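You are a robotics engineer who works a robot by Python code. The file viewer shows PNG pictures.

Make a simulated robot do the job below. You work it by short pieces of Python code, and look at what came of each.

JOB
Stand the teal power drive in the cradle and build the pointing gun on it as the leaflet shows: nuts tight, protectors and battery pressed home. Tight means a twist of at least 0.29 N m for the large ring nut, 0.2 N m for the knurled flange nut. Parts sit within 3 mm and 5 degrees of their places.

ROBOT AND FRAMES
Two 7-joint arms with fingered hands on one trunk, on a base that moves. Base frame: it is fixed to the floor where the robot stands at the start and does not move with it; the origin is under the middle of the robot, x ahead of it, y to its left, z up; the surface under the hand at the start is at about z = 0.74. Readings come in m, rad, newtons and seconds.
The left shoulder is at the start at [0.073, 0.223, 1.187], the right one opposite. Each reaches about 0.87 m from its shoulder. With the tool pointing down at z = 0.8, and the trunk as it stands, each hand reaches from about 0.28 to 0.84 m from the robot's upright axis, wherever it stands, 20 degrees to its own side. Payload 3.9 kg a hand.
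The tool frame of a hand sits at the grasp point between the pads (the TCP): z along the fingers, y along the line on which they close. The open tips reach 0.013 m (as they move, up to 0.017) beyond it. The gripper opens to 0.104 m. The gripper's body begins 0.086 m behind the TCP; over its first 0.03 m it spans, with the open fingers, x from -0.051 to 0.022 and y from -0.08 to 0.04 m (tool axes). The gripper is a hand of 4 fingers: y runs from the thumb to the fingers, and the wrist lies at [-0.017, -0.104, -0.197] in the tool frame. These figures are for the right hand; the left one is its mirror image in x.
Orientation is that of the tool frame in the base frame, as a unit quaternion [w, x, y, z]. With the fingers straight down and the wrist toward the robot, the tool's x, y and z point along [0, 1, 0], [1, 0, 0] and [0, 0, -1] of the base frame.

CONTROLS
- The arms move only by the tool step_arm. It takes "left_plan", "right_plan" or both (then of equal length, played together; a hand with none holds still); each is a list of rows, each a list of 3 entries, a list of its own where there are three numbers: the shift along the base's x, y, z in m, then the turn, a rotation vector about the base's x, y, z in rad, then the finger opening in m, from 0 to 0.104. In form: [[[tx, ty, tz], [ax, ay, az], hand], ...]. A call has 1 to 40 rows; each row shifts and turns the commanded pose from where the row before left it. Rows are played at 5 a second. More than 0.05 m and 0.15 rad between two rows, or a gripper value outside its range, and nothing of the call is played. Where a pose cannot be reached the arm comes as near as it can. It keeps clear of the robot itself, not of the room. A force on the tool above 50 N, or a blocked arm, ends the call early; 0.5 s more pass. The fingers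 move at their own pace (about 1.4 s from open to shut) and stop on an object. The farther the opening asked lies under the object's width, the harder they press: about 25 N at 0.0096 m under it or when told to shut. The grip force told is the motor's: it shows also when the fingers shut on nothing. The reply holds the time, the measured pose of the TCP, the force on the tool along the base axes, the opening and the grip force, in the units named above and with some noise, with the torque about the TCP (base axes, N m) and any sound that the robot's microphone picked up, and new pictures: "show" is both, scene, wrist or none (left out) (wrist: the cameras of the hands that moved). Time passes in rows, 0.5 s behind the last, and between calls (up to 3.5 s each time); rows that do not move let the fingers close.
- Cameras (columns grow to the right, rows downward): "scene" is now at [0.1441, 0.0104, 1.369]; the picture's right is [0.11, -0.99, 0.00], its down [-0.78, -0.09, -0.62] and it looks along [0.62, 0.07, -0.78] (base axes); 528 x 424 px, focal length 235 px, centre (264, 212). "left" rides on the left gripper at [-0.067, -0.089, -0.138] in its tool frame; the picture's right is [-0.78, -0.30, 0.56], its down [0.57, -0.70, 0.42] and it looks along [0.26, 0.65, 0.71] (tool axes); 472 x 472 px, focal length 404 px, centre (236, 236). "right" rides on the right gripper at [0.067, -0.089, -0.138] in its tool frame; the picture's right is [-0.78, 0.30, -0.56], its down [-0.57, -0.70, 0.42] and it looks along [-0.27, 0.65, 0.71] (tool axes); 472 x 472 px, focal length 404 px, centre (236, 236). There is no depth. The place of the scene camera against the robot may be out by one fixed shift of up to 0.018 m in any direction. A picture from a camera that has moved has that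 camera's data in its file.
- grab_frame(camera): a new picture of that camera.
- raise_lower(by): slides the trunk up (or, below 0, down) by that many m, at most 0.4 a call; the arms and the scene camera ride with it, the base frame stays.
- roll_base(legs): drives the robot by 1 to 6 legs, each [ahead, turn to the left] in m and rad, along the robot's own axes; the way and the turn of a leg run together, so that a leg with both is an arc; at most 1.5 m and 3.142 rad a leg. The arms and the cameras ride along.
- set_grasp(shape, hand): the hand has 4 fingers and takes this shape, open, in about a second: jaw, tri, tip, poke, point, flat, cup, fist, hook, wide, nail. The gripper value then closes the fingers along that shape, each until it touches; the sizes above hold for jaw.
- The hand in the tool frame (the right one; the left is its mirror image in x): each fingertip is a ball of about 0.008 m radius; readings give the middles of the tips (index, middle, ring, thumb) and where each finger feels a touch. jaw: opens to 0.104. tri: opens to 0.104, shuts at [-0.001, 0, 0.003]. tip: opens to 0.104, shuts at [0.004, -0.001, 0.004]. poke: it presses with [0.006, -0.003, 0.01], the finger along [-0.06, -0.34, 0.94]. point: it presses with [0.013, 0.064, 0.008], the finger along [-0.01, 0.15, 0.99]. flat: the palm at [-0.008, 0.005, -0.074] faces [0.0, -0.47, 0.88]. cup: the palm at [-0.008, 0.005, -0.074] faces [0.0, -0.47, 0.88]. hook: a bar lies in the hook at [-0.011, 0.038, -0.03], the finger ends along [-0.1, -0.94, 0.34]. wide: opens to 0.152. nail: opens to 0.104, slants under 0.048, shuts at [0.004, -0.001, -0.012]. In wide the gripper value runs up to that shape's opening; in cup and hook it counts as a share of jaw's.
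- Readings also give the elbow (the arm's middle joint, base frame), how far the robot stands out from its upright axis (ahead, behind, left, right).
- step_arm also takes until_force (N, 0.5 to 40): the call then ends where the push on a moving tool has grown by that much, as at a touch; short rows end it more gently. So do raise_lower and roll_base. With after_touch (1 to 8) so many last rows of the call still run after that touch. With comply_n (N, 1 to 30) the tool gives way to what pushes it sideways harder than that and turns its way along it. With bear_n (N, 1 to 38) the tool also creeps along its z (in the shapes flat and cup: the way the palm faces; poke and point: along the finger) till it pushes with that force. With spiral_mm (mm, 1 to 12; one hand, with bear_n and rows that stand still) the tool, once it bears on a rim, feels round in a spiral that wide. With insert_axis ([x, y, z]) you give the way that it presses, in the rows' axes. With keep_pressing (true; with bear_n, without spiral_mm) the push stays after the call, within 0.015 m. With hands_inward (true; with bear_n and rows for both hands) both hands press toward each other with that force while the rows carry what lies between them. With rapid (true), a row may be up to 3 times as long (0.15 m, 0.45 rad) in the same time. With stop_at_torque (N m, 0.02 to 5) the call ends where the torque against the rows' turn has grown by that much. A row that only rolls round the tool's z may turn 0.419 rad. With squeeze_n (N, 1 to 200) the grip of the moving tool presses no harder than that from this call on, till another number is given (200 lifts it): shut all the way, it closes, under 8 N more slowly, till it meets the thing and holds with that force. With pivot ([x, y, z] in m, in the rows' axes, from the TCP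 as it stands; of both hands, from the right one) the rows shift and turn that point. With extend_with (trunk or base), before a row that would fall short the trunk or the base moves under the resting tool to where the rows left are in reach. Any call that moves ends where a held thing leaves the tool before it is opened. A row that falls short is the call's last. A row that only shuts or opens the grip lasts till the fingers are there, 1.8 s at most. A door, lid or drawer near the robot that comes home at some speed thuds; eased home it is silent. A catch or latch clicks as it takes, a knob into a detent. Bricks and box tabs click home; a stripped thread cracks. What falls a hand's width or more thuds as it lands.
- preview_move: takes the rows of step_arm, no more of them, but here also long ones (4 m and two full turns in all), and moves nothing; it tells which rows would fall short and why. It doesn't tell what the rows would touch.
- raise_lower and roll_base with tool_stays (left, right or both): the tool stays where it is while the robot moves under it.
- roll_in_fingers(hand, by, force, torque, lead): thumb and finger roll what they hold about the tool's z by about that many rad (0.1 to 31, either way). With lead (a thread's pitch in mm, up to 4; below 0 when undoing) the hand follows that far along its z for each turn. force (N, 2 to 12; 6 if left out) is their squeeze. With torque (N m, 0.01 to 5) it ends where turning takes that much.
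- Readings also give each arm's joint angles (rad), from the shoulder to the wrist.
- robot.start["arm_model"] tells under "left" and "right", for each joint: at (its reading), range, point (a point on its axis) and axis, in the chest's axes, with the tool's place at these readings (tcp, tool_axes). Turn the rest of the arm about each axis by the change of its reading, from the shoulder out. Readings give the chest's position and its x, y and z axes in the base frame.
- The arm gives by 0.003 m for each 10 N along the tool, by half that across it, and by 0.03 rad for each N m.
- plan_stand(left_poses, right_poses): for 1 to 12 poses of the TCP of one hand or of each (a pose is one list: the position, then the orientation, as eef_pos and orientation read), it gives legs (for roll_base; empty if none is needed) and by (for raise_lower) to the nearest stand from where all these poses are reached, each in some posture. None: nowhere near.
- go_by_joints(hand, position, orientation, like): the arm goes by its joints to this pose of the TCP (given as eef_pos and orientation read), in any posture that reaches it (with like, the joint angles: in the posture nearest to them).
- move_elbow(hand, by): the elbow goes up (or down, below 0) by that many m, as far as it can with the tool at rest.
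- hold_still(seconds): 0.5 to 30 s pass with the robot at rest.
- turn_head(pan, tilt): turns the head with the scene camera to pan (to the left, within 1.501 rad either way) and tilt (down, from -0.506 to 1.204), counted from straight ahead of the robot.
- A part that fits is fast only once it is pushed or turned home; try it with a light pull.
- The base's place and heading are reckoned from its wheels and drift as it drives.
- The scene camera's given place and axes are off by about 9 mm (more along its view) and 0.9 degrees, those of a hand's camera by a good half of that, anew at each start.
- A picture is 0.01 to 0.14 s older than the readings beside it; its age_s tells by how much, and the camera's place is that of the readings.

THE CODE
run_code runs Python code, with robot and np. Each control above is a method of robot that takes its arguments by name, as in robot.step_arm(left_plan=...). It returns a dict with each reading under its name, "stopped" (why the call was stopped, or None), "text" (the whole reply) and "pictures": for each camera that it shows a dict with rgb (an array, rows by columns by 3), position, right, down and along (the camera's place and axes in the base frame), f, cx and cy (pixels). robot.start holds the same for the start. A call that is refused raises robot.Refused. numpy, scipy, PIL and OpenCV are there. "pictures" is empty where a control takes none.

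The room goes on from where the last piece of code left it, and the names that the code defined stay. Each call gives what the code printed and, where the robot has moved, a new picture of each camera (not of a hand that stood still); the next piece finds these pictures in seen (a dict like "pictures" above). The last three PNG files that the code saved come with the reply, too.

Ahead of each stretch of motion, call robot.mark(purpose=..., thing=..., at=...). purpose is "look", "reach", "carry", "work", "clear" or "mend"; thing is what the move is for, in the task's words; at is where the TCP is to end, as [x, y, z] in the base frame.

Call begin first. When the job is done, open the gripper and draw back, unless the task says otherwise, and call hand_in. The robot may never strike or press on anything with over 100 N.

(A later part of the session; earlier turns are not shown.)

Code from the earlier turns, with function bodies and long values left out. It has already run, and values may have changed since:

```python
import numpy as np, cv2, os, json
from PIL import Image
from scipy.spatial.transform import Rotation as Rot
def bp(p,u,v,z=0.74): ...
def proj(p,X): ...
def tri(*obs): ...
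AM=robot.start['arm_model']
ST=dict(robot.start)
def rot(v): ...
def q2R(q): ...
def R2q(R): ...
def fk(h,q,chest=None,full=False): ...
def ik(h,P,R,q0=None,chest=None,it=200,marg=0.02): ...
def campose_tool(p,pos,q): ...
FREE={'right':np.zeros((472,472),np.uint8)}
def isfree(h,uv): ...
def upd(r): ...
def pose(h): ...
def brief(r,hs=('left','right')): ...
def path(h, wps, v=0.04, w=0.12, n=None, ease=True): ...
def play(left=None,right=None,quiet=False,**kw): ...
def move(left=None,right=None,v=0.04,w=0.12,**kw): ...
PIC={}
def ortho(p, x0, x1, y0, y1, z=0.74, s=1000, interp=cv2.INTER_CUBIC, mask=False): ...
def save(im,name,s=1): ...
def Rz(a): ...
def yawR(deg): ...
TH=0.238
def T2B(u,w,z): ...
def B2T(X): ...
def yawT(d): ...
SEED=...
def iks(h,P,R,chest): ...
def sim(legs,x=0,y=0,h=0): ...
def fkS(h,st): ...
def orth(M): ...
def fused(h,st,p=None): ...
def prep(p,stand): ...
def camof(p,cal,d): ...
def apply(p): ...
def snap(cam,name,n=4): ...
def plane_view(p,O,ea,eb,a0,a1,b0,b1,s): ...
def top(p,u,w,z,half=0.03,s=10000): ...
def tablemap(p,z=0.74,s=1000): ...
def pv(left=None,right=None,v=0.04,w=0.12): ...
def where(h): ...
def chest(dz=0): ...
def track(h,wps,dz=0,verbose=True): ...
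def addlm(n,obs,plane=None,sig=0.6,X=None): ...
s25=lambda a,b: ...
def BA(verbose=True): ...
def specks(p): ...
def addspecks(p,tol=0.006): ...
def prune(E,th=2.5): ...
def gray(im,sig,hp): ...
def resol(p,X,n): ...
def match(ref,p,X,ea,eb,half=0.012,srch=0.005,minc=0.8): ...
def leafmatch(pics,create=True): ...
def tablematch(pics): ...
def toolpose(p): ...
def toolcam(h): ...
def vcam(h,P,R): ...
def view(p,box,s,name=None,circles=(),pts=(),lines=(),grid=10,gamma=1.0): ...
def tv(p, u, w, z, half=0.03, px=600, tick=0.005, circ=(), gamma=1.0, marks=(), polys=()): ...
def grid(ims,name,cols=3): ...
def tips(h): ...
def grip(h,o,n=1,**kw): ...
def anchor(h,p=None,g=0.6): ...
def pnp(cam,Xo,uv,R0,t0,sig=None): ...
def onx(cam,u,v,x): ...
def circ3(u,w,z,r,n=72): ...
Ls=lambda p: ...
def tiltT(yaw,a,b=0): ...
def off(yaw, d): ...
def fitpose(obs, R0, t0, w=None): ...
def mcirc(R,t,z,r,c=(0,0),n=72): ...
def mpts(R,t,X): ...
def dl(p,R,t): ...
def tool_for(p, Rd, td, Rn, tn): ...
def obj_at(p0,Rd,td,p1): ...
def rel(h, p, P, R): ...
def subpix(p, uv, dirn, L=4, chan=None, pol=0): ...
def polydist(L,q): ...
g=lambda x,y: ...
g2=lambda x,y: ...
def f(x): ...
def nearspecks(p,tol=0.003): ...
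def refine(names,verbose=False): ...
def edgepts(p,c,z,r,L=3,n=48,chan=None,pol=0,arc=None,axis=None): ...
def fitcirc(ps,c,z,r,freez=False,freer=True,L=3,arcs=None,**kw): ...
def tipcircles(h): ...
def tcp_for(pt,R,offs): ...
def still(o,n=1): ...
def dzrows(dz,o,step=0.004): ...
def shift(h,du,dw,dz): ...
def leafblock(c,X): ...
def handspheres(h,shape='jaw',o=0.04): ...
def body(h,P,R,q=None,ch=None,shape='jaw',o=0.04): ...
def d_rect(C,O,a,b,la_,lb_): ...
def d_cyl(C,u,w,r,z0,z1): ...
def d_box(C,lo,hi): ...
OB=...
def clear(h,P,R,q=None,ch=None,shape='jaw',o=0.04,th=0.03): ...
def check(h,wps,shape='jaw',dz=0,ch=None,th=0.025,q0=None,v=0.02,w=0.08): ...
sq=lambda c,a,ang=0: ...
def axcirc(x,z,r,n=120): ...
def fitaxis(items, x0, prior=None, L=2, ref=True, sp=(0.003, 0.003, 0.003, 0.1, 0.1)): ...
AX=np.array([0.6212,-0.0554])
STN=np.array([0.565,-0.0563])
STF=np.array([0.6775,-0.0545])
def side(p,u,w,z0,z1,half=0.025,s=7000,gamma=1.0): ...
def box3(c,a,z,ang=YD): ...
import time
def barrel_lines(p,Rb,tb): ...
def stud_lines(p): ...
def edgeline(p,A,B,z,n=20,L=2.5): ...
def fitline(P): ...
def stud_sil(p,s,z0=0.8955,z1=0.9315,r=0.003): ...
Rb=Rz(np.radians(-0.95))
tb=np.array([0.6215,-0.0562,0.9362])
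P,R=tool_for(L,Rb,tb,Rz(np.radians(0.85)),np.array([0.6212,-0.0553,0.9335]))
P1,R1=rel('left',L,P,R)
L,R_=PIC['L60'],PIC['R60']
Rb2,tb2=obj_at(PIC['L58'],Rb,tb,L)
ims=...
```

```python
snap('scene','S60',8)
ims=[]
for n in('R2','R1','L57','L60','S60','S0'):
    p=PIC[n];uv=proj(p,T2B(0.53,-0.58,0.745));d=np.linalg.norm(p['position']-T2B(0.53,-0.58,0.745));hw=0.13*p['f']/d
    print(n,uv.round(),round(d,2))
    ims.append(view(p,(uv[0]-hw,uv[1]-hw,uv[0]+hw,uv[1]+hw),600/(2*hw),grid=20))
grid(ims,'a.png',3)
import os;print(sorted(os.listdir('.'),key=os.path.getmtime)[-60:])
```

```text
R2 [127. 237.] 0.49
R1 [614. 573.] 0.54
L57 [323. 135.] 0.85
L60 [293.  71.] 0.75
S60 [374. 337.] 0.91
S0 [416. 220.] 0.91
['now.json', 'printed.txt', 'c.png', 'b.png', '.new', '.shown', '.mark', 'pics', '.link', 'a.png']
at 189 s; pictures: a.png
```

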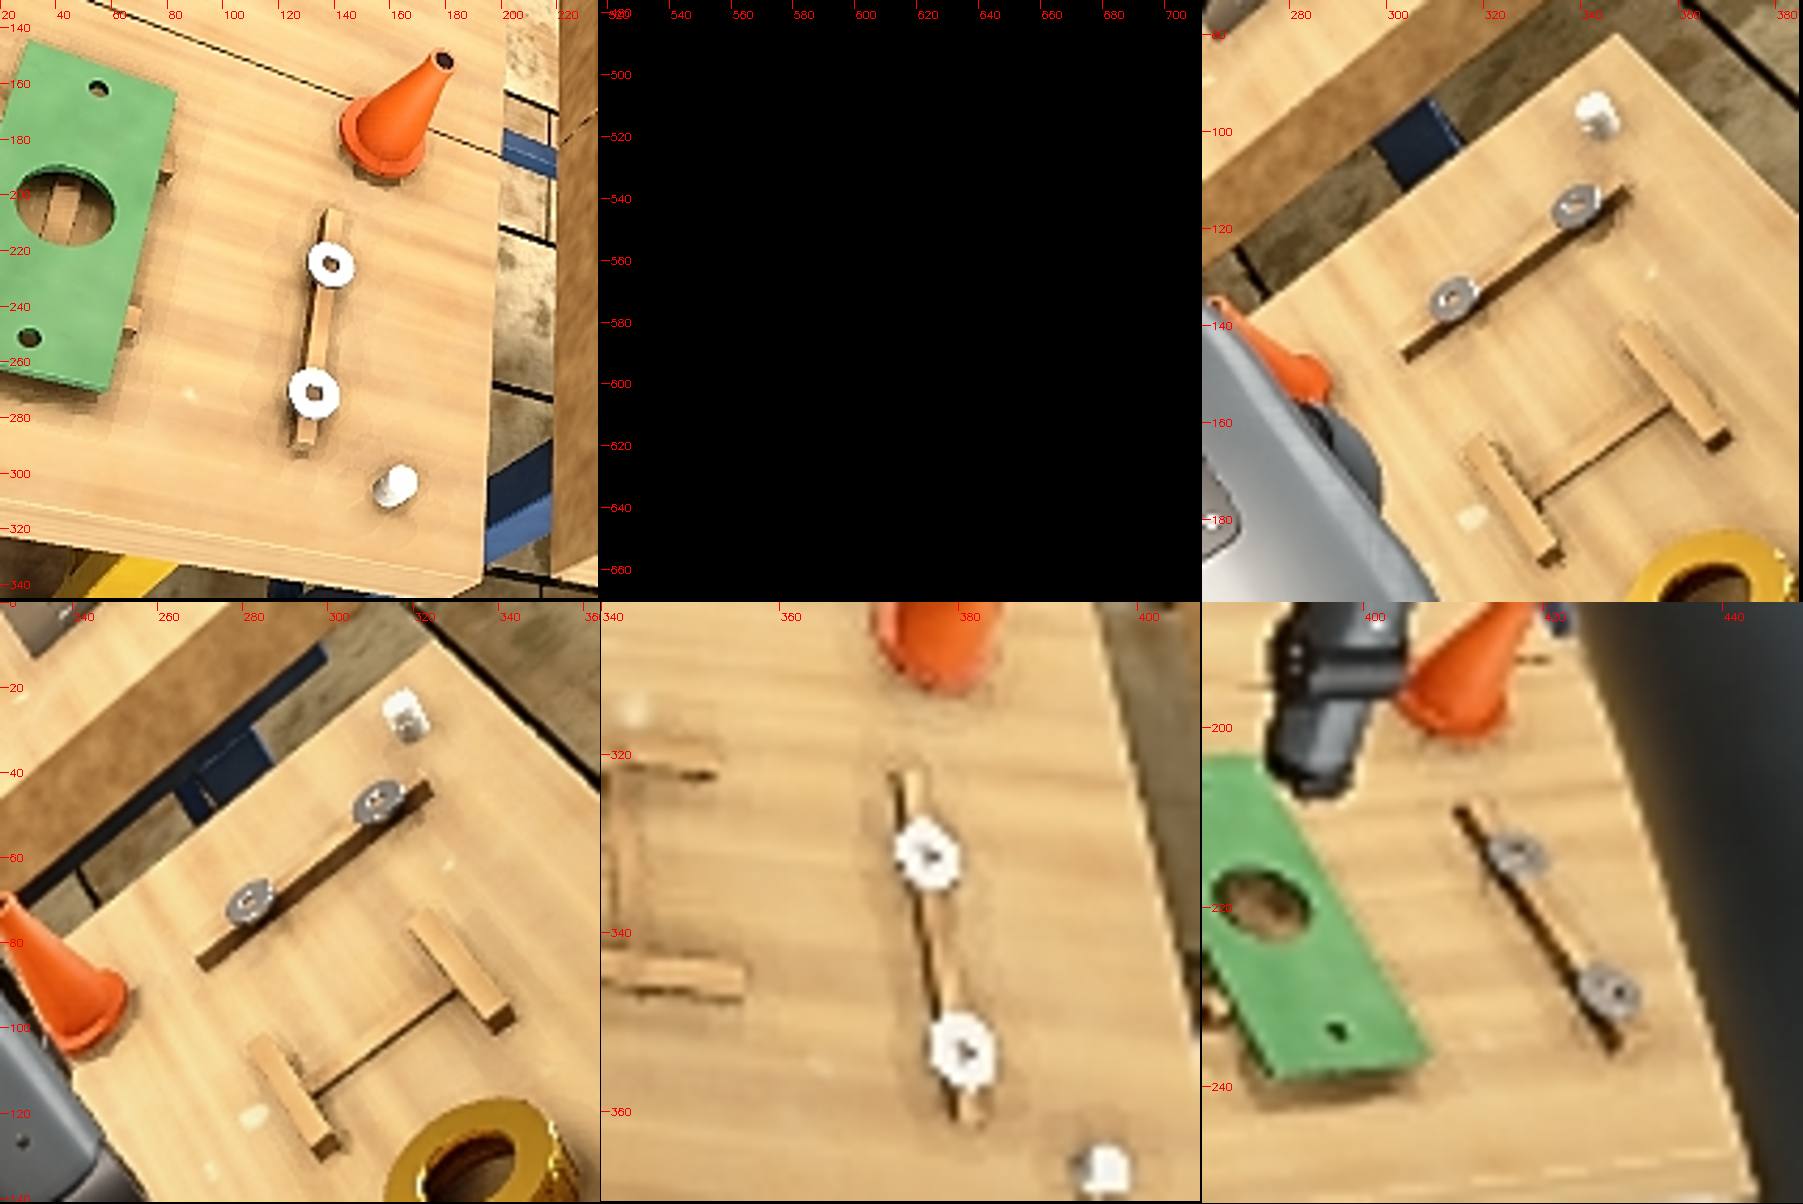

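```python
for nm,obs in(('washF',(('R2',139.0,225.3),('L57',313.9,134.6),('L60',281.8,70.3),('S60',375.9,331.5))),('washN',(('R2',133.0,271.2),('L57',339.0,115.2),('L60',312.0,47.2),('S60',380.2,353.4)))):
    X,e=tri(*[(PIC[n],u,v) for n,u,v in obs]);print(nm,B2T(X).round(4),e)
print(SEED)
rng=np.random.default_rng(0)
def manifold(h,P,R,ch,n=60,marg=0.08):
    rg=np.array(AM[h]['range']);out=[]
    for i in range(n):
        q,a,b=ik(h,P,R,rng.uniform(rg[:,0]*0.8,rg[:,1]*0.8),ch,it=80,marg=marg)
        if a+0.3*b<1e-3:
            pts=fk(h,q,ch,True)[2];out.append((q,B2T(pts[3])))
    out.sort(key=lambda x:x[1][2]);return out
def showman(h,pt,yaw,dz=0,ch=None,R=None,k=8):
    m=manifold(h,T2B(*pt),yawT(yaw) if R is None else R,ch or chest(dz));print(h,pt,yaw,dz,len(m))
    for q,e in m[::max(1,len(m)//k)]: print('   ',q.round(2),'elbow',e.round(2))
showman('right',(0.565,-0.056,0.93),-90);showman('right',(0.565,-0.056,0.93),-75,0.08);showman('left',(0.565,-0.056,0.93),90);showman('right',(0.6775,-0.0545,0.93),90)
```

```text
washF [ 0.5446 -0.5872  0.7542] [array([-1.2, -0.2]), array([ 0.1, -0.1]), array([0.4, 0. ]), array([ 0.6, -0.3])]
washN [ 0.4849 -0.5884  0.7537] [array([-0.9,  0.4]), array([0.3, 0.2]), array([-0. , -0.4]), array([ 0.3, -0.4])]
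[[0.3, 0.5, 0.0, 1.8, 0.4, -1.6, 0.3], [0.8, 1.0, -0.8, 1.6, 0.6, -1.0, 1.5], [0.6, 0.3, 0.3, 1.2, 0.0, -1.5, -1.2], [1.0, 1.2, -1.2, 1.5, 1.0, -1.2, -1.5]]
right (0.565, -0.056, 0.93) -90 0 0
right (0.565, -0.056, 0.93) -75 0.08 0
left (0.565, -0.056, 0.93) 90 0 35
    [-0.26  0.05 -0.32  2.08  2.44  1.92 -1.53] elbow [ 0.22 -0.03  1.11]
    [-0.33 -0.19 -0.46  1.79 -0.91 -1.75  1.81] elbow [ 0.21 -0.1   1.12]
    [-0.37 -0.31 -0.39  1.78 -1.03 -1.66  1.74] elbow [ 0.21 -0.13  1.13]
    [-0.38 -0.32 -0.39  1.77 -1.03 -1.65  1.74] elbow [ 0.21 -0.14  1.13]
    [-0.38 -0.32 -0.39  1.77 -1.04 -1.65  1.74] elbow [ 0.21 -0.14  1.13]
    [ 0.63  0.85 -1.19  1.88 -2.51  1.93 -0.45] elbow [0.45 0.15 1.24]
    [ 0.9   0.87 -1.49  1.85 -2.29  1.78 -0.28] elbow [0.49 0.14 1.29]
    [ 1.25  0.83 -2.05  2.15  1.03 -1.56 -2.92] elbow [0.54 0.11 1.35]
    [ 1.54  0.62 -2.23  1.79 -1.78  1.27 -0.02] elbow [0.57 0.03 1.41]
right (0.6775, -0.0545, 0.93) 90 0 31
    [ 0.52 -0.26 -0.63  1.11  0.58 -1.17 -0.82] elbow [ 0.42 -0.37  1.16]
    [ 0.49 -0.32 -0.56  1.09  0.51 -1.19 -0.88] elbow [ 0.41 -0.36  1.16]
    [ 0.52 -0.32 -0.2   0.89 -2.68  1.17  1.89] elbow [ 0.42 -0.37  1.17]
    [ 0.6  -0.19 -0.43  0.86 -2.44  1.1   2.  ] elbow [ 0.45 -0.39  1.17]
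    [ 0.69 -0.09 -0.65  0.83 -2.2   1.01  2.07] elbow [ 0.47 -0.41  1.18]
    [ 0.86  0.04 -1.05  0.81 -1.78  0.84  2.16] elbow [ 0.5  -0.43  1.21]
    [ 0.99  0.14 -1.37  1.23  1.25 -0.72 -0.41] elbow [ 0.53 -0.45  1.24]
    [ 1.39  0.13 -1.85  1.23  1.79 -0.35 -0.37] elbow [ 0.57 -0.42  1.33]
    [ 1.6  -0.   -2.38  1.15  0.71  0.25  1.12] elbow [ 0.56 -0.38  1.37]
    [ 1.77 -0.25 -2.49  0.87 -2.52 -0.44 -1.57] elbow [ 0.53 -0.3   1.39]
    [ 1.77 -0.25 -2.48  0.87 -2.53 -0.43 -1.56] elbow [ 0.53 -0.3   1.39]
at 189 s; pictures: none, as the robot has not moved
```

```python
for dz in(-0.08,-0.15):
    for yw in(-70,-90): showman('right',(0.565,-0.056,0.925),yw,dz,k=4)
for dz in(-0.15,-0.25): showman('left',(0.7334,-0.5639,0.74),-50,dz,k=4)
for dz in(0,-0.15,-0.25): showman('left',(0.565,-0.056,0.925),80,dz,k=5)
```

```text
right (0.565, -0.056, 0.925) -70 -0.08 0
right (0.565, -0.056, 0.925) -90 -0.08 0
right (0.565, -0.056, 0.925) -70 -0.15 15
    [ 1.59 -0.29 -1.49  0.9  -1.85  1.93 -0.45] elbow [ 0.52 -0.29  1.22]
    [ 1.6  -0.29 -1.49  0.9  -1.84  1.92 -0.45] elbow [ 0.52 -0.29  1.22]
    [ 1.68 -0.29 -1.58  0.9  -1.7   1.86 -0.44] elbow [ 0.51 -0.29  1.23]
    [ 1.81 -0.3  -1.72  0.89 -1.49  1.76 -0.44] elbow [ 0.51 -0.28  1.26]
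    [ 1.94 -0.32 -1.86  0.9  -1.26  1.66 -0.45] elbow [ 0.5  -0.27  1.28]
right (0.565, -0.056, 0.925) -90 -0.15 0
left (0.7334, -0.5639, 0.74) -50 -0.15 0
left (0.7334, -0.5639, 0.74) -50 -0.25 20
    [ 1.05 -0.32 -1.18  0.72  0.58 -0.78  0.48] elbow [ 0.49 -0.19  1.  ]
    [ 1.05 -0.32 -1.18  0.72  0.59 -0.78  0.48] elbow [ 0.49 -0.19  1.  ]
    [ 1.05 -0.32 -1.18  0.72  0.59 -0.78  0.48] elbow [ 0.49 -0.19  1.  ]
    [ 1.22 -0.24 -1.5   0.79  0.85 -0.69  0.68] elbow [ 0.51 -0.18  1.03]
left (0.565, -0.056, 0.925) 80 0 37
    [-0.3   0.09 -0.35  2.11  2.48  1.81 -1.64] elbow [ 0.21 -0.02  1.11]
    [-0.41 -0.2  -0.46  1.82 -0.96 -1.6   1.66] elbow [ 0.19 -0.11  1.12]
    [-0.45 -0.32 -0.4   1.81 -1.06 -1.51  1.6 ] elbow [ 0.19 -0.14  1.14]
    [-0.49 -0.32 -0.24  2.13  2.16  1.51 -1.88] elbow [ 0.18 -0.13  1.14]
    [ 0.63  0.9  -1.54  2.13  0.52 -1.89  2.92] elbow [0.44 0.16 1.24]
    [ 1.43  0.73 -2.28  2.18  0.99 -1.41 -2.92] elbow [0.56 0.08 1.39]
left (0.565, -0.056, 0.925) 80 -0.15 29
    [-0.29 -0.27 -0.53  2.14 -1.09 -1.93  1.34] elbow [ 0.22 -0.12  0.97]
    [-0.31 -0.31 -0.52  2.14 -1.12 -1.89  1.32] elbow [ 0.22 -0.14  0.98]
    [-0.32 -0.32 -0.52  2.13 -1.13 -1.88  1.32] elbow [ 0.22 -0.14  0.98]
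    [-0.32 -0.32 -0.52  2.13 -1.13 -1.88  1.32] elbow [ 0.22 -0.14  0.98]
    [-0.32 -0.32 -0.52  2.13 -1.13 -1.88  1.32] elbow [ 0.22 -0.14  0.98]
    [ 1.17  1.1  -1.44  2.2  -2.07  1.91 -0.38] elbow [0.5  0.17 1.23]
left (0.565, -0.056, 0.925) 80 -0.25 2
    [ 1.51  1.24 -1.49  2.29 -1.76  1.92 -0.41] elbow [0.49 0.17 1.22]
    [ 1.71  1.23 -1.7   2.29 -1.69  1.81 -0.39] elbow [0.49 0.16 1.25]
at 189 s; pictures: none, as the robot has not moved
```

```python
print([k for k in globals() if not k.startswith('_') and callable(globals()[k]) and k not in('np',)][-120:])
ims=[view(PIC[n],(0,0,472,472),1.3,grid=50) for n in('L55','L56','L54')]+[view(PIC['S60'],(150,300,400,424),2.45,grid=20),view(PIC['S3'],(0,0,528,424),1.15,grid=50),view(PIC['S2'],(0,0,528,424),1.15,grid=50)];grid(ims,'a.png',3)
```

```text
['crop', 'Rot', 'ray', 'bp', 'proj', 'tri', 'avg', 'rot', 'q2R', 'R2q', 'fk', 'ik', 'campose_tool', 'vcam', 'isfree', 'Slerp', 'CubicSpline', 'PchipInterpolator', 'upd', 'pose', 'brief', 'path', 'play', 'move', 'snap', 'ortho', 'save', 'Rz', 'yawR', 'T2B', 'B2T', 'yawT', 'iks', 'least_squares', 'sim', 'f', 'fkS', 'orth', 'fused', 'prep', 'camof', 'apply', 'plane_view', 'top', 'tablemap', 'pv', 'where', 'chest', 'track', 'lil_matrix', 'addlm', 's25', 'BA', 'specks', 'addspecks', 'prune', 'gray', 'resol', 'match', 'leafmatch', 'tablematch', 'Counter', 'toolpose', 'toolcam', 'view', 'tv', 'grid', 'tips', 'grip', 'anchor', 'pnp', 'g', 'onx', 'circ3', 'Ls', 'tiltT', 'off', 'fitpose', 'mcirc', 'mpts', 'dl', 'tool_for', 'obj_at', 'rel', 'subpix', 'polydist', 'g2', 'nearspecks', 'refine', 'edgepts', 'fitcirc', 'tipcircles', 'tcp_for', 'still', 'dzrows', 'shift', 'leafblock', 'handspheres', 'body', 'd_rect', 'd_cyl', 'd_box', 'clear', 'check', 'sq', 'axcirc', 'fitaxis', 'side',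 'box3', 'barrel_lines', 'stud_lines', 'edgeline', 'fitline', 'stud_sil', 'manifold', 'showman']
at 189 s; pictures: a.png
```

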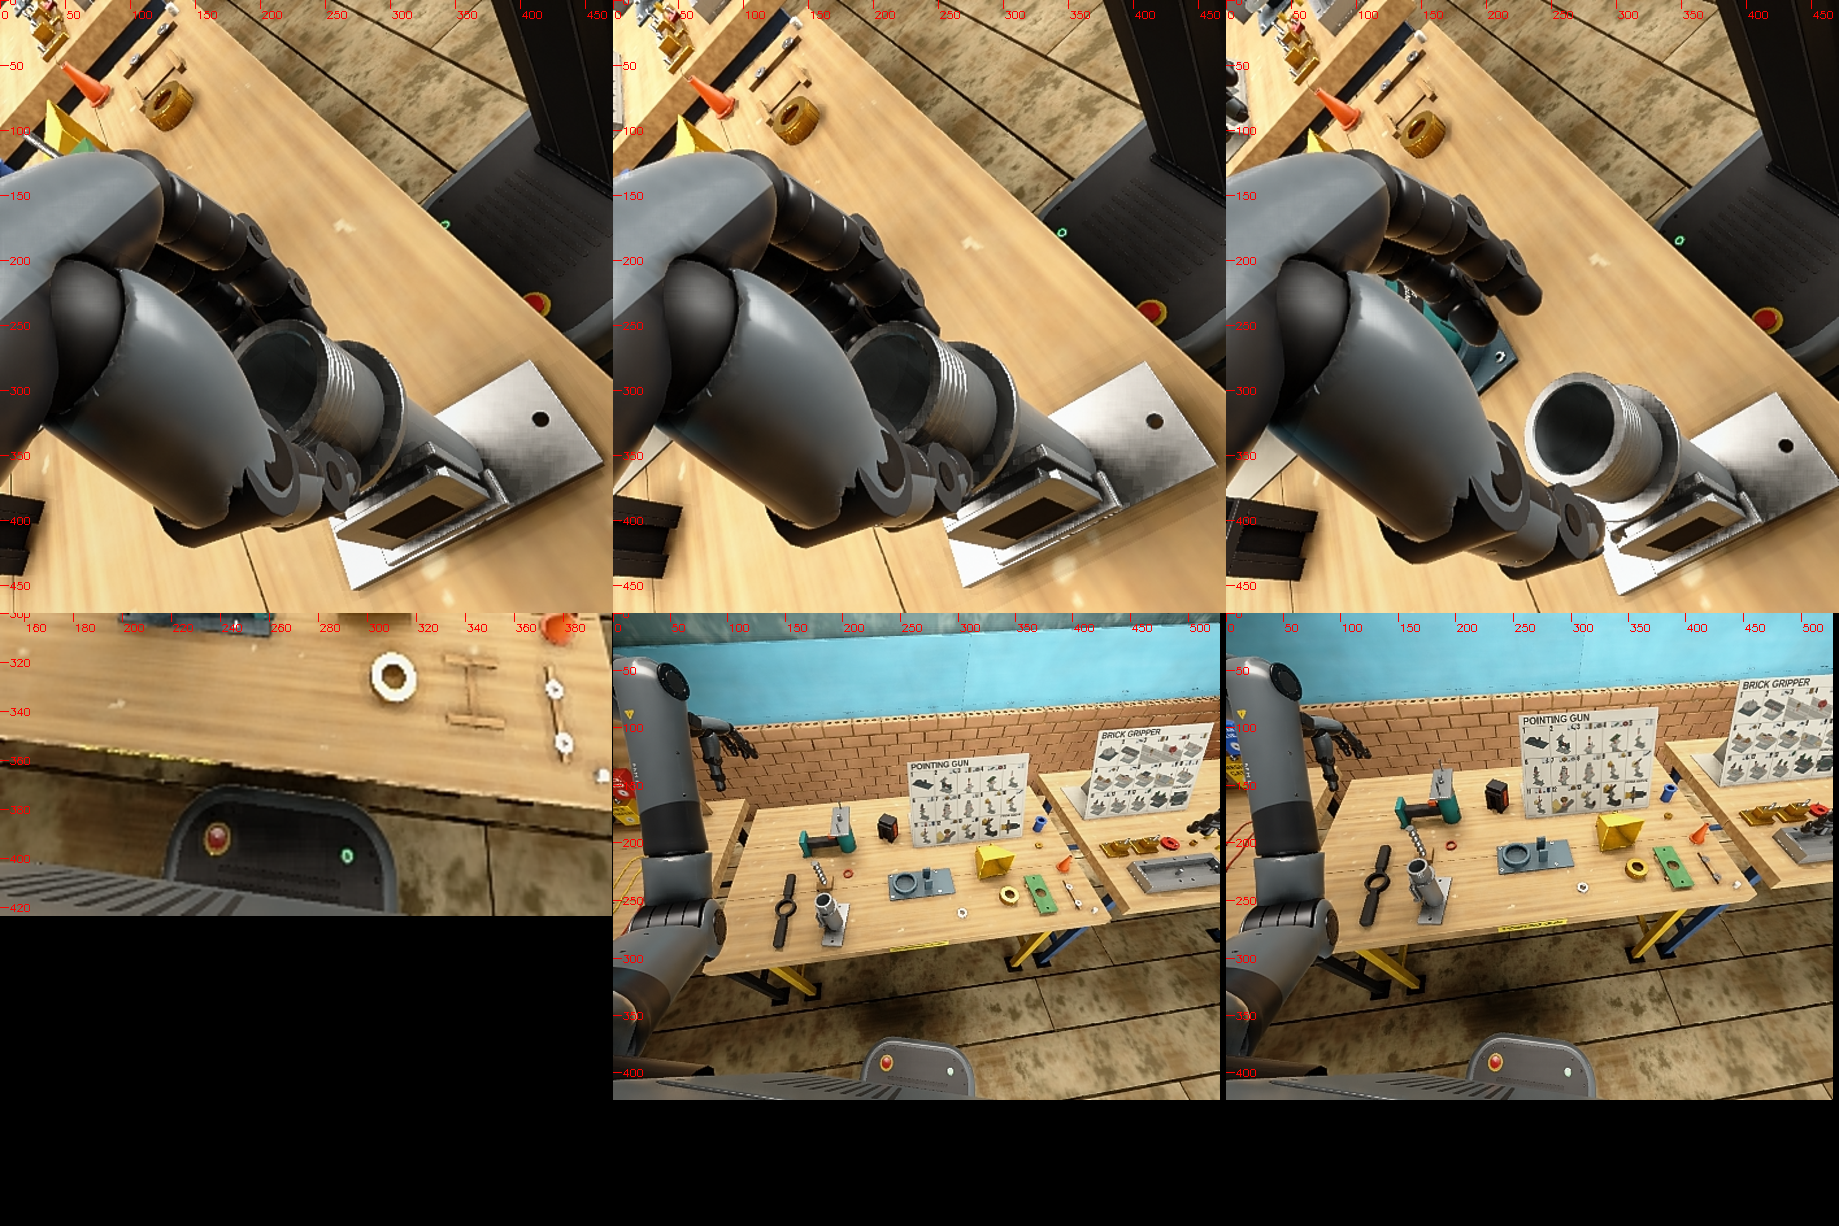

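```python
X,e=tri((PIC['L56'],345.8,178.5),(PIC['S60'],292,399));print('led',B2T(X).round(3),e);zb=X[2]
X,e=tri((PIC['L56'],414.5,239),(PIC['S60'],238.5,391));print('estop',B2T(X).round(3),e)
for uv in((411,115),(440,135),(465,152),(380,110),(400,88),(340,150)): print(uv,B2T(bp(PIC['L56'],*uv,z=zb)).round(3))
for uv in((265,372),(240,370),(218,400),(312,410),(300,382),(225,378)): print(uv,B2T(bp(PIC['S60'],*uv,z=zb)).round(3))
print(B2T(np.r_[ST['robot x, y, heading'][:2],0]))
# table legs from the first stand
for n in('S2','S3'):
    print(n,[B2T(bp(PIC[n],*uv,z=0)).round(2) for uv in ({'S2':((360,300),(392,294),(165,326),(133,332)),'S3':((348,308),(377,301),(173,332),(145,335))}[n])])
view(PIC['S2'],(320,230,480,330),6,'a.png');
```

```text
led [ 0.347 -0.372  0.256] [array([-0.5,  0.3]), array([-0.1,  0.4])]
estop [ 0.348 -0.134  0.264] [array([-1.8,  0.9]), array([-0.3,  1. ])]
(411, 115) [ 0.14  -0.387  0.256]
(440, 135) [ 0.144 -0.291  0.256]
(465, 152) [ 0.146 -0.218  0.256]
(380, 110) [ 0.168 -0.466  0.256]
(400, 88) [ 0.098 -0.476  0.256]
(340, 150) [ 0.304 -0.454  0.256]
(265, 372) [ 0.434 -0.245  0.256]
(240, 370) [ 0.429 -0.128  0.256]
(218, 400) [ 0.311 -0.05   0.256]
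(312, 410) [ 0.321 -0.459  0.256]
(300, 382) [ 0.413 -0.407  0.256]
(225, 378) [ 0.392 -0.064  0.256]
[ 0.20184346 -0.25723767  0.        ]
S2 [array([ 0.5 , -0.63,  0.  ]), array([ 0.51, -0.82,  0.  ]), array([0.5 , 0.46, 0.  ]), array([0.49, 0.62, 0.  ])]
S3 [array([ 0.5, -0.6,  0. ]), array([ 0.52, -0.8 ,  0.  ]), array([0.5 , 0.46, 0.  ]), array([0.5 , 0.62, 0.  ])]
at 189 s; pictures: a.png
```

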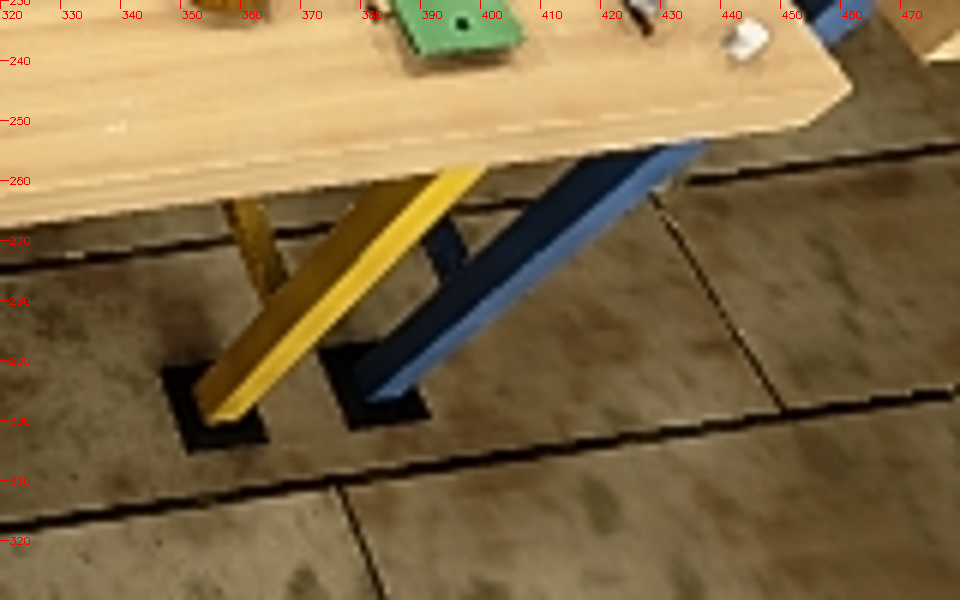

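```python
OB['barrel']=lambda C:np.minimum.reduce([d_cyl(C,*AX,0.022,0.9,1.047),d_cyl(C,*AX,0.029,1.004,1.011),d_box(C,(0.598,-0.04,0.93),(0.645,-0.018,1.002))])
OB.pop('auger',None);OB.pop('studs',None)
OB['drive']=lambda C:np.minimum(np.minimum(d_box(C,(0.553,-0.084,0.884),(0.689,-0.027,0.9047)),d_cyl(C,*AX,0.029,0.74,0.89)),d_box(C,(0.592,-0.216,0.74),(0.65,-0.08,0.832)))
def chs(u,w,hd,z): return (T2B(u,w,z),Rz(np.radians(hd)+TH))
def basegap(u,w,hd):
    c=np.array([[a,b] for a in np.linspace(0.47,0.57,5) for b in np.linspace(-0.65,-0.55,5)])-[u,w];l=c@Rz(np.radians(hd))[:2,:2]
    q=np.abs(l)-[0.235-0.08,0.21-0.08];return (np.linalg.norm(np.clip(q,0,None),axis=1)-0.08).min()
SD={'right':[np.array(s,float) for s in SEED]+[np.array([1.6,-0.2,-1.5,0.9,-1.8,1.9,-0.45]),np.array([1.6,0.3,-1.8,1.2,1.3,-1.5,2.4])]}
def best(h,P,R,ch,shape='nail',o=0.03,skip=(),seeds=None,marg=0.12):
    out=[]
    for s in seeds or SD[h]:
        q,a,b=ik(h,P,R,s,ch,it=50,marg=marg)
        if a+0.3*b<1e-3:
            c=clear(h,P,R,q,ch,shape,o,0.08);c={k:v[0] for k,v in c.items() if k not in skip};out.append((min(list(c.values())+[0.08]),q,c))
    return max(out,key=lambda x:x[0]) if out else None
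import itertools
t0=time.time();res=[]
for u,w,hd in itertools.product((0.25,0.3,0.35),(-0.26,-0.32,-0.38),(10,20,30,40)):
    g=basegap(u,w,hd)
    if g<0.025: continue
    b=None
    for z,yw in itertools.product((1.12,1.2),(70,90)):
        s=best('right',T2B(1.033,-0.456,0.74),yawT(yw),chs(u,w,hd,z),seeds=SD['right'][:2])
        if s and(b is None or s[0]>b[0]): b=(s[0],z,yw,s[2])
    if b: print(u,w,hd,'base gap',round(g,3),b);res.append((u,w,hd))
print(time.time()-t0)
```

```text
0.25 -0.26 30 base gap 0.151 (-0.011, 1.12, 70, {'leaf': -0.011, 'prop': 0.045})
0.25 -0.26 40 base gap 0.154 (-0.011, 1.12, 70, {'leaf': -0.011, 'prop': 0.045})
0.25 -0.32 20 base gap 0.081 (-0.006, 1.12, 70, {'leaf': -0.006, 'prop': 0.045})
0.25 -0.32 30 base gap 0.099 (0.005, 1.12, 70, {'leaf': 0.005, 'prop': 0.045})
0.25 -0.32 40 base gap 0.108 (0.005, 1.12, 70, {'leaf': 0.005, 'prop': 0.045})
0.25 -0.38 30 base gap 0.047 (0.017, 1.12, 70, {'leaf': 0.017, 'prop': 0.045})
0.25 -0.38 40 base gap 0.062 (0.018, 1.12, 70, {'leaf': 0.018, 'prop': 0.045})
0.3 -0.26 10 base gap 0.105 (-0.002, 1.12, 70, {'leaf': -0.002, 'prop': 0.045})
0.3 -0.26 20 base gap 0.121 (0.006, 1.12, 70, {'leaf': 0.006, 'prop': 0.045})
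0.3 -0.26 30 base gap 0.126 (0.006, 1.12, 70, {'leaf': 0.006, 'prop': 0.045})
0.3 -0.26 40 base gap 0.121 (-0.0, 1.12, 70, {'leaf': -0.0, 'prop': 0.045})
0.3 -0.32 10 base gap 0.046 (0.011, 1.12, 70, {'leaf': 0.011, 'prop': 0.045})
0.3 -0.32 20 base gap 0.064 (0.019, 1.12, 70, {'leaf': 0.019, 'prop': 0.045})
0.3 -0.32 30 base gap 0.074 (0.02, 1.12, 70, {'leaf': 0.02, 'prop': 0.045})
0.3 -0.32 40 base gap 0.075 (0.018, 1.12, 90, {'leaf': 0.018, 'prop': 0.04})
0.3 -0.38 40 base gap 0.03 (0.033, 1.12, 90, {'leaf': 0.033, 'prop': 0.04})
0.35 -0.26 10 base gap 0.096 (0.016, 1.12, 70, {'leaf': 0.016, 'prop': 0.045})
0.35 -0.26 20 base gap 0.104 (0.019, 1.12, 70, {'leaf': 0.019, 'prop': 0.045})
0.35 -0.26 30 base gap 0.101 (0.019, 1.12, 90, {'leaf': 0.019, 'prop': 0.04})
0.35 -0.26 40 base gap 0.089 (0.008, 1.12, 90, {'leaf': 0.008, 'prop': 0.04})
0.35 -0.32 10 base gap 0.037 (0.029, 1.12, 70, {'leaf': 0.029, 'prop': 0.045})
0.35 -0.32 20 base gap 0.047 (0.034, 1.12, 90, {'leaf': 0.034, 'prop': 0.04, 'leaf2': 0.079})
0.35 -0.32 30 base gap 0.049 (0.034, 1.12, 90, {'leaf': 0.034, 'prop': 0.04, 'leaf2': 0.079})
0.35 -0.32 40 base gap 0.043 (0.028, 1.12, 90, {'leaf': 0.028, 'prop': 0.04})
7.6305389404296875
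at 189 s; pictures: none, as the robot has not moved
```

```python
def showman2(h,pt,yaw,ch,k=4,R=None,shape='tip',o=0.023,n=40):
    P=T2B(*pt);R=yawT(yaw) if R is None else R
    m=manifold(h,P,R,ch,n);print(h,pt,yaw,'z',ch[0][2].round(2),len(m))
    for q,e in m[::max(1,len(m)//k)]: print('   ',q.round(2),'elbow',e.round(2),{k:v[0] for k,v in clear(h,P,R,q,ch,shape,o,0.02).items()})
for st in((0.30,-0.33,25),(0.33,-0.31,15)):
    print('STAND',st)
    for z in(1.25,1.35):
        showman2('right',(0.561,-0.056,0.92),-80,chs(*st,z))
    showman2('right',(0.6815,-0.0545,0.92),90,chs(*st,1.3))
```

```text
STAND (0.3, -0.33, 25)
right (0.561, -0.056, 0.92) -80 z 1.25 13
    [ 1.5  -0.11 -1.55  1.01 -1.54  1.93  0.11] elbow [ 0.65 -0.26  1.21] {'drive': 0.003, 'barrel': 0.008}
    [ 1.5  -0.07 -1.51  1.42  1.73 -1.93 -2.64] elbow [ 0.66 -0.27  1.21] {'drive': 0.003, 'barrel': 0.008}
    [ 1.53 -0.11 -1.59  1.01 -1.49  1.9   0.1 ] elbow [ 0.65 -0.26  1.22] {'drive': 0.003, 'barrel': 0.008}
    [ 1.68 -0.08 -1.63  1.41  1.91 -1.77 -2.68] elbow [ 0.65 -0.26  1.26] {'drive': 0.003, 'barrel': 0.008}
    [ 2.06 -0.22 -2.16  1.07 -0.67  1.51 -0.08] elbow [ 0.59 -0.22  1.32] {'drive': 0.003, 'barrel': 0.008}
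right (0.561, -0.056, 0.92) -80 z 1.35 11
    [ 1.18 -0.2  -1.56  1.18  1.38 -1.93 -2.77] elbow [ 0.62 -0.28  1.23] {'drive': 0.003, 'barrel': 0.008}
    [ 1.16 -0.25 -1.41  0.76 -2.01  1.93 -0.03] elbow [ 0.61 -0.27  1.23] {'drive': 0.003, 'barrel': 0.008}
    [ 1.22 -0.2  -1.59  1.18  1.43 -1.9  -2.76] elbow [ 0.62 -0.28  1.23] {'drive': 0.003, 'barrel': 0.008}
    [ 1.47 -0.28 -1.88  0.74 -1.36  1.69 -0.01] elbow [ 0.61 -0.24  1.28] {'drive': 0.003, 'barrel': 0.008}
    [ 1.59 -0.32 -2.07  0.76 -1.11  1.6  -0.04] elbow [ 0.6  -0.23  1.3 ] {'drive': 0.003, 'barrel': 0.008}
    [ 1.59 -0.32 -2.07  0.76 -1.1   1.59 -0.04] elbow [ 0.6  -0.23  1.3 ] {'drive': 0.003, 'barrel': 0.008}
right (0.6815, -0.0545, 0.92) 90 z 1.3 23
    [ 0.2  -0.02 -0.66  1.82  0.34 -1.37 -0.35] elbow [ 0.52 -0.44  1.02] {'drive': 0.003, 'barrel': 0.012}
    [ 0.06 -0.32 -0.51  1.77  0.12 -1.45 -0.62] elbow [ 0.45 -0.39  1.03] {'drive': 0.003, 'barrel': 0.012}
    [ 0.65  0.52 -1.12  1.9   0.68 -1.01  0.21] elbow [ 0.68 -0.51  1.1 ] {'drive': 0.003, 'barrel': 0.012}
    [ 1.4   0.65 -1.73  1.6  -1.79  0.44 -2.92] elbow [ 0.76 -0.45  1.29] {'drive': 0.003, 'barrel': 0.012}
    [ 1.82  0.46 -2.3   1.62 -0.9  -0.04  2.91] elbow [ 0.73 -0.37  1.38] {'drive': 0.003, 'barrel': 0.012}
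STAND (0.33, -0.31, 15)
right (0.561, -0.056, 0.92) -80 z 1.25 7
    [ 1.56 -0.31 -1.56  0.96 -1.54  1.93  0.08] elbow [ 0.64 -0.26  1.21] {'drive': 0.003, 'barrel': 0.008}
    [ 1.55 -0.26 -1.52  1.37  1.72 -1.93 -2.66] elbow [ 0.65 -0.27  1.21] {'drive': 0.003, 'barrel': 0.008}
    [ 1.55 -0.26 -1.52  1.37  1.72 -1.93 -2.66] elbow [ 0.65 -0.27  1.21] {'drive': 0.003, 'barrel': 0.008}
    [ 1.63 -0.27 -1.56  1.37  1.81 -1.86 -2.67] elbow [ 0.65 -0.27  1.23] {'drive': 0.003, 'barrel': 0.008}
    [ 1.65 -0.27 -1.57  1.37  1.82 -1.85 -2.68] elbow [ 0.65 -0.27  1.24] {'drive': 0.003, 'barrel': 0.008}
    [ 1.77 -0.32 -1.75  0.97 -1.22  1.77  0.05] elbow [ 0.63 -0.25  1.25] {'drive': 0.003, 'barrel': 0.008}
    [ 1.82 -0.32 -1.8   0.97 -1.15  1.73  0.04] elbow [ 0.63 -0.25  1.26] {'drive': 0.003, 'barrel': 0.008}
right (0.561, -0.056, 0.92) -80 z 1.35 0
right (0.6815, -0.0545, 0.92) 90 z 1.3 27
    [ 0.17 -0.12 -0.81  1.79  0.3  -1.39 -0.4 ] elbow [ 0.51 -0.43  1.02] {'drive': 0.003, 'barrel': 0.012}
    [ 0.03 -0.32 -0.71  1.74  0.14 -1.44 -0.6 ] elbow [ 0.46 -0.39  1.03] {'drive': 0.003, 'barrel': 0.012}
    [ 0.88  0.46 -1.37  1.89  0.72 -0.9   0.34] elbow [ 0.71 -0.51  1.14] {'drive': 0.003, 'barrel': 0.012}
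    [ 1.48  0.46 -1.77  1.57 -1.76  0.42 -2.92] elbow [ 0.76 -0.45  1.29] {'drive': 0.003, 'barrel': 0.012}
    [ 1.5   0.48 -1.95  1.87  0.61 -0.42  1.04] elbow [ 0.76 -0.45  1.3 ] {'drive': 0.003, 'barrel': 0.012}
at 189 s; pictures: none, as the robot has not moved
```

```python
def PS(pt,R): return T2B(*pt).tolist()+list(map(float,R2q(R)))
def ask(**kw):
    r=robot.plan_stand(**kw);print(r['text'][:400].replace('\n',' | '));return r
for yw in(-30,-50,-70,-90):
    print(yw,end=' ');ask(left_poses=[PS((0.7334,-0.5639,0.74),yawT(yw))])
for yw in(70,90,110):
    print(yw,end=' ');ask(left_poses=[PS((0.561,-0.056,0.92),yawT(yw))])
ask(left_poses=[PS((0.7334,-0.5639,0.74),yawT(-50)),PS((0.561,-0.056,0.92),yawT(70)),PS((0.561,-0.056,0.92),yawT(95))])
ask(right_poses=[PS((0.7334,-0.5639,0.74),yawT(-20)),PS((0.561,-0.056,0.92),yawT(-70)),PS((0.561,-0.056,0.92),yawT(-95))])
ask(right_poses=[PS((1.033,-0.456,0.74),yawT(80)),PS((0.6815,-0.0545,0.92),yawT(70)),PS((0.6815,-0.0545,0.92),yawT(100))]);
```

```text
-30 legs: [[0.0, -0.464], [0.1677, 0.0], [0.0, 0.464]] | by: -0.2
-50 legs: [[0.0, -0.464], [0.1677, 0.0], [0.0, 0.464]] | by: -0.2
-70 legs: [[0.0, -0.321], [0.2372, 0.0], [0.0, 0.321]] | by: -0.2
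-90 legs: [[0.0, -1.107], [0.1677, 0.0], [0.0, 0.845]] | by: -0.2
70 legs: [] | by: 0.0
90 legs: [] | by: 0.0
110 legs: [] | by: 0.0
legs: [[0.0, -1.571], [0.15, 0.0], [0.0, 1.571]] | by: -0.3
legs: [[0.0, 0.785], [0.1061, 0.0], [0.0, -0.785]] | by: -0.2
legs: [[0.225, 0.0], [0.0, 0.262]] | by: -0.3
at 189 s; pictures: scene
```

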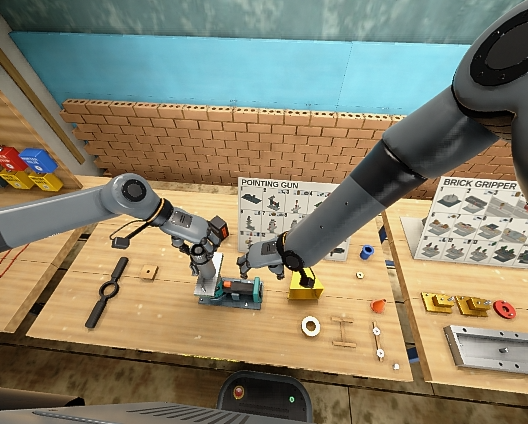

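```python
for uv in((347,291.3),(351.3,305.5),(364.7,303.6),(354,300.2),(359.5,300),(352.3,295.5)): print(uv,B2T(bp(PIC['S2'],*uv,z=0.005)).round(3))
for st in((0.35,-0.31,0),(0.38,-0.29,0)):
    print('STAND',st)
    showman2('left',(0.7334,-0.5639,0.74),-55,chs(*st,1.19),k=3,shape='nail')
    for z in(1.35,1.47): showman2('left',(0.561,-0.056,0.92),80,chs(*st,z),k=4)
    showman2('right',(1.033,-0.456,0.74),75,chs(*st,1.13),k=4,shape='nail')
```

```text
(347, 291.3) [ 0.557 -0.569  0.005]
(351.3, 305.5) [ 0.477 -0.565  0.005]
(364.7, 303.6) [ 0.478 -0.644  0.005]
(354, 300.2) [ 0.503 -0.591  0.005]
(359.5, 300) [ 0.501 -0.622  0.005]
(352.3, 295.5) [ 0.53  -0.591  0.005]
STAND (0.35, -0.31, 0)
left (0.7334, -0.5639, 0.74) -55 z 1.19 23
    [ 0.19 -0.26 -1.04  1.36 -0.08 -1.04  0.18] elbow [ 0.48 -0.19  0.92] {'sleeve': 0.016}
    [ 0.44 -0.09 -1.23  1.41  0.1  -1.02  0.48] elbow [ 0.55 -0.15  0.93] {'sleeve': 0.016, 'drive': 0.017}
    [ 0.86  0.05 -1.25  1.3  -2.62  0.9  -2.64] elbow [ 0.65 -0.13  1.  ] {'sleeve': 0.016, 'barrel': -0.002}
    [ 1.9  -0.23 -2.41  1.42  0.18 -0.34  2.54] elbow [ 0.67 -0.27  1.22] {'sleeve': 0.016}
left (0.561, -0.056, 0.92) 80 z 1.35 12
    [-0.75  0.48 -0.74  2.34 -0.71 -1.76  2.01] elbow [0.23 0.01 1.15] {'drive': 0.003, 'barrel': 0.007}
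    [-0.5   0.82 -0.94  2.4  -0.41 -1.93  2.36] elbow [0.3  0.1  1.16] {'drive': 0.003, 'barrel': 0.007}
    [-0.5   0.82 -0.94  2.4  -0.41 -1.93  2.36] elbow [0.3  0.1  1.16] {'drive': 0.003, 'barrel': 0.007}
    [-1.03 -0.06 -0.58  2.28 -1.04 -1.38  1.65] elbow [ 0.19 -0.15  1.17] {'drive': 0.003, 'barrel': 0.007}
left (0.561, -0.056, 0.92) 80 z 1.47 31
    [-0.53  0.6  -0.86  1.97 -0.52 -1.61  2.35] elbow [0.28 0.05 1.25] {'drive': 0.003, 'barrel': 0.007}
    [-0.57  0.59 -0.52  2.14  2.74  1.62 -1.13] elbow [0.28 0.05 1.25] {'drive': 0.003, 'barrel': 0.007}
    [-0.97 -0.21 -0.19  2.18  2.31  1.09 -1.74] elbow [ 0.21 -0.18  1.28] {'drive': 0.003, 'barrel': 0.007}
    [ 0.08  0.98 -1.52  2.09 -0.01 -1.75  2.92] elbow [0.44 0.14 1.28] {'drive': 0.003, 'barrel': 0.007}
    [ 0.76  0.91 -2.2   2.16  0.37 -1.62 -2.87] elbow [0.59 0.11 1.33] {'drive': 0.003, 'barrel': 0.007}
right (1.033, -0.456, 0.74) 75 z 1.13 30
    [ 0.94  0.02  0.4   0.75  0.44 -1.48 -1.35] elbow [ 0.68 -0.51  0.98] {'leaf': -0.016}
    [ 0.9   0.45 -0.57  0.9   1.36 -1.22 -1.07] elbow [ 0.68 -0.6   0.99] {'leaf': 0.01}
    [ 1.02  0.49 -0.91  0.43 -1.27  1.12  1.62] elbow [ 0.69 -0.6   1.02] {'leaf': 0.009}
    [ 1.25  0.61 -1.92  0.59 -0.24  0.91  1.48] elbow [ 0.71 -0.62  1.07] {'leaf': 0.012}
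    [ 1.45  0.55 -2.49  0.75  0.42  0.85  1.26] elbow [ 0.72 -0.6   1.11] {'leaf': 0.006}
STAND (0.38, -0.29, 0)
left (0.7334, -0.5639, 0.74) -55 z 1.19 21
    [ 0.22 -0.25 -1.15  1.36 -0.1  -1.04  0.32] elbow [ 0.52 -0.17  0.92] {'sleeve': 0.016}
    [ 0.48 -0.11 -1.33  1.4   0.07 -1.03  0.6 ] elbow [ 0.58 -0.14  0.94] {'sleeve': 0.016, 'drive': 0.008, 'barrel': 0.014}
    [ 0.76 -0.01 -1.53  1.44  0.23 -0.97  0.9 ] elbow [ 0.65 -0.12  0.98] {'sleeve': 0.016, 'barrel': -0.017}
left (0.561, -0.056, 0.92) 80 z 1.35 14
    [-0.59  0.76 -1.    2.39 -0.56 -1.92  2.35] elbow [0.3  0.1  1.16] {'drive': 0.003, 'barrel': 0.007}
    [-0.58  0.76 -1.    2.39 -0.56 -1.93  2.35] elbow [0.3  0.1  1.16] {'drive': 0.003, 'barrel': 0.007}
    [-1.04  0.15 -0.7   2.3  -1.02 -1.48  1.84] elbow [ 0.2  -0.08  1.19] {'drive': 0.003, 'barrel': 0.007}
    [-1.07  0.11 -0.69  2.3  -1.04 -1.45  1.82] elbow [ 0.2  -0.09  1.19] {'drive': 0.003, 'barrel': 0.007}
    [-1.07  0.1  -0.69  2.29 -1.05 -1.44  1.81] elbow [ 0.2  -0.1   1.19] {'drive': 0.003, 'barrel': 0.007}
left (0.561, -0.056, 0.92) 80 z 1.47 24
    [-0.49  0.7  -0.71  2.15  2.78  1.7  -0.95] elbow [0.33 0.1  1.26] {'drive': 0.003, 'barrel': 0.007}
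    [-0.91  0.09 -0.57  1.9  -0.98 -1.28  2.02] elbow [ 0.23 -0.09  1.27] {'drive': 0.003, 'barrel': 0.007}
    [-1.07 -0.29 -0.41  1.86 -1.22 -0.98  1.84] elbow [ 0.24 -0.19  1.3 ] {'drive': 0.003, 'barrel': 0.007}
    [ 0.6   0.89 -2.11  2.15  0.29 -1.73 -2.89] elbow [0.59 0.13 1.31] {'drive': 0.003, 'barrel': 0.007}
right (1.033, -0.456, 0.74) 75 z 1.13 30
    [ 0.77  0.06  0.62  0.84 -2.78  1.56  1.53] elbow [ 0.68 -0.52  0.94] {'leaf': -0.019}
    [ 0.79  0.62 -0.66  1.15  1.46 -1.17 -0.98] elbow [ 0.68 -0.63  0.99] {'leaf': 0.018}
    [ 1.04  0.75 -1.35  0.77 -0.86  0.95  1.66] elbow [ 0.71 -0.64  1.04] {}
    [ 1.25  0.79 -1.86  0.86 -0.34  0.81  1.51] elbow [ 0.72 -0.64  1.09] {'leaf': 0.019}
    [ 1.63  0.52 -2.47  0.84 -2.78 -0.82 -1.71] elbow [ 0.76 -0.55  1.16] {'leaf': -0.006}
at 189 s; pictures: none, as the robot has not moved
```

```python
OB['cap1']=lambda C:d_cyl(C,0.455,-0.628,0.007,0.74,0.757)
WF=np.array([0.5446,-0.5872,0.7542]);WN=np.array([0.4849,-0.5884,0.7537])
def occl(c,X):
    t=np.linspace(0.02,0.98,60)[:,None];return OB['barrel'](B2T(c)*t+np.array(X)*(1-t)).min()
for yw in(-60,-75,-90,-105):
  for u,w,z in itertools.product((0.56,0.6,0.64,0.68),(0.06,0.1),(0.99,1.06)):
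    c=vcam('left',T2B(u,w,z),yawT(yw));X=[(*s,zz) for s in(STN,STF) for zz in(0.905,0.945)];uv=proj(c,np.array([T2B(*x) for x in X]))
    if isfree('left',uv).all() and min(occl(c['position'],x) for x in X)>0.006: print(yw,u,w,z,uv.round().tolist())
Image.fromarray(np.hstack([FREE['left'],FREE['right']]).astype(np.uint8)*(255 if FREE['left'].max()==1 else 1)).save('a.png')
showman2('right',(0.5446,-0.5872,0.81),90,chest(0),k=8)
```

```text
-75 0.64 0.06 1.06 [[411.0, 203.0], [397.0, 176.0], [285.0, 254.0], [263.0, 235.0]]
-75 0.64 0.1 0.99 [[370.0, 112.0], [351.0, 72.0], [239.0, 179.0], [211.0, 152.0]]
-75 0.64 0.1 1.06 [[396.0, 166.0], [382.0, 137.0], [279.0, 218.0], [258.0, 197.0]]
-75 0.68 0.06 0.99 [[449.0, 123.0], [437.0, 78.0], [289.0, 198.0], [262.0, 168.0]]
-75 0.68 0.06 1.06 [[465.0, 182.0], [457.0, 151.0], [326.0, 238.0], [306.0, 216.0]]
-75 0.68 0.1 0.99 [[427.0, 83.0], [413.0, 37.0], [281.0, 158.0], [255.0, 127.0]]
-75 0.68 0.1 1.06 [[446.0, 144.0], [436.0, 112.0], [317.0, 201.0], [298.0, 178.0]]
-90 0.64 0.06 1.06 [[366.0, 204.0], [349.0, 179.0], [260.0, 277.0], [236.0, 260.0]]
-90 0.64 0.1 1.06 [[344.0, 175.0], [327.0, 149.0], [246.0, 245.0], [223.0, 227.0]]
-90 0.68 0.06 0.99 [[383.0, 121.0], [365.0, 81.0], [255.0, 216.0], [225.0, 190.0]]
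-90 0.68 0.06 1.06 [[408.0, 176.0], [395.0, 147.0], [296.0, 253.0], [274.0, 233.0]]
-90 0.68 0.1 0.99 [[356.0, 94.0], [336.0, 54.0], [240.0, 184.0], [211.0, 156.0]]
-90 0.68 0.1 1.06 [[383.0, 148.0], [368.0, 119.0], [279.0, 222.0], [258.0, 201.0]]
-105 0.64 0.06 1.06 [[325.0, 214.0], [306.0, 191.0], [240.0, 305.0], [214.0, 290.0]]
-105 0.68 0.06 1.06 [[357.0, 181.0], [340.0, 155.0], [270.0, 273.0], [246.0, 256.0]]
-105 0.68 0.1 1.06 [[328.0, 162.0], [310.0, 136.0], [248.0, 249.0], [224.0, 231.0]]
right (0.5446, -0.5872, 0.81) 90 z 1.39 33
    [ 0.04 -0.05  0.87  1.31 -2.78  1.79  0.71] elbow [ 0.3  -0.49  1.1 ] {}
    [-0.15  0.47  0.13  1.18 -2.    1.44  1.04] elbow [ 0.25 -0.61  1.14] {}
    [-0.17  0.7  -0.21  1.57  1.35 -1.26 -1.67] elbow [ 0.25 -0.66  1.17] {}
    [ 1.01 -0.13  2.16  1.23 -0.85 -1.59 -2.88] elbow [ 0.51 -0.43  1.22] {}
    [ 1.06 -0.09  2.25  1.22 -0.93 -1.54 -2.91] elbow [ 0.52 -0.44  1.23] {}
    [ 0.23  1.16 -1.18  1.25 -0.78  0.78  0.91] elbow [ 0.34 -0.73  1.26] {}
    [ 0.67  1.23 -1.89  1.37 -0.14  0.6   0.56] elbow [ 0.4  -0.73  1.31] {}
    [ 1.02  1.13 -2.42  1.48  0.48  0.56  0.15] elbow [ 0.46 -0.7   1.34] {}
    [ 1.17  0.98 -2.41  1.3  -2.78 -0.64 -2.65] elbow [ 0.5  -0.67  1.35] {}
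at 189 s; pictures: a.png
```

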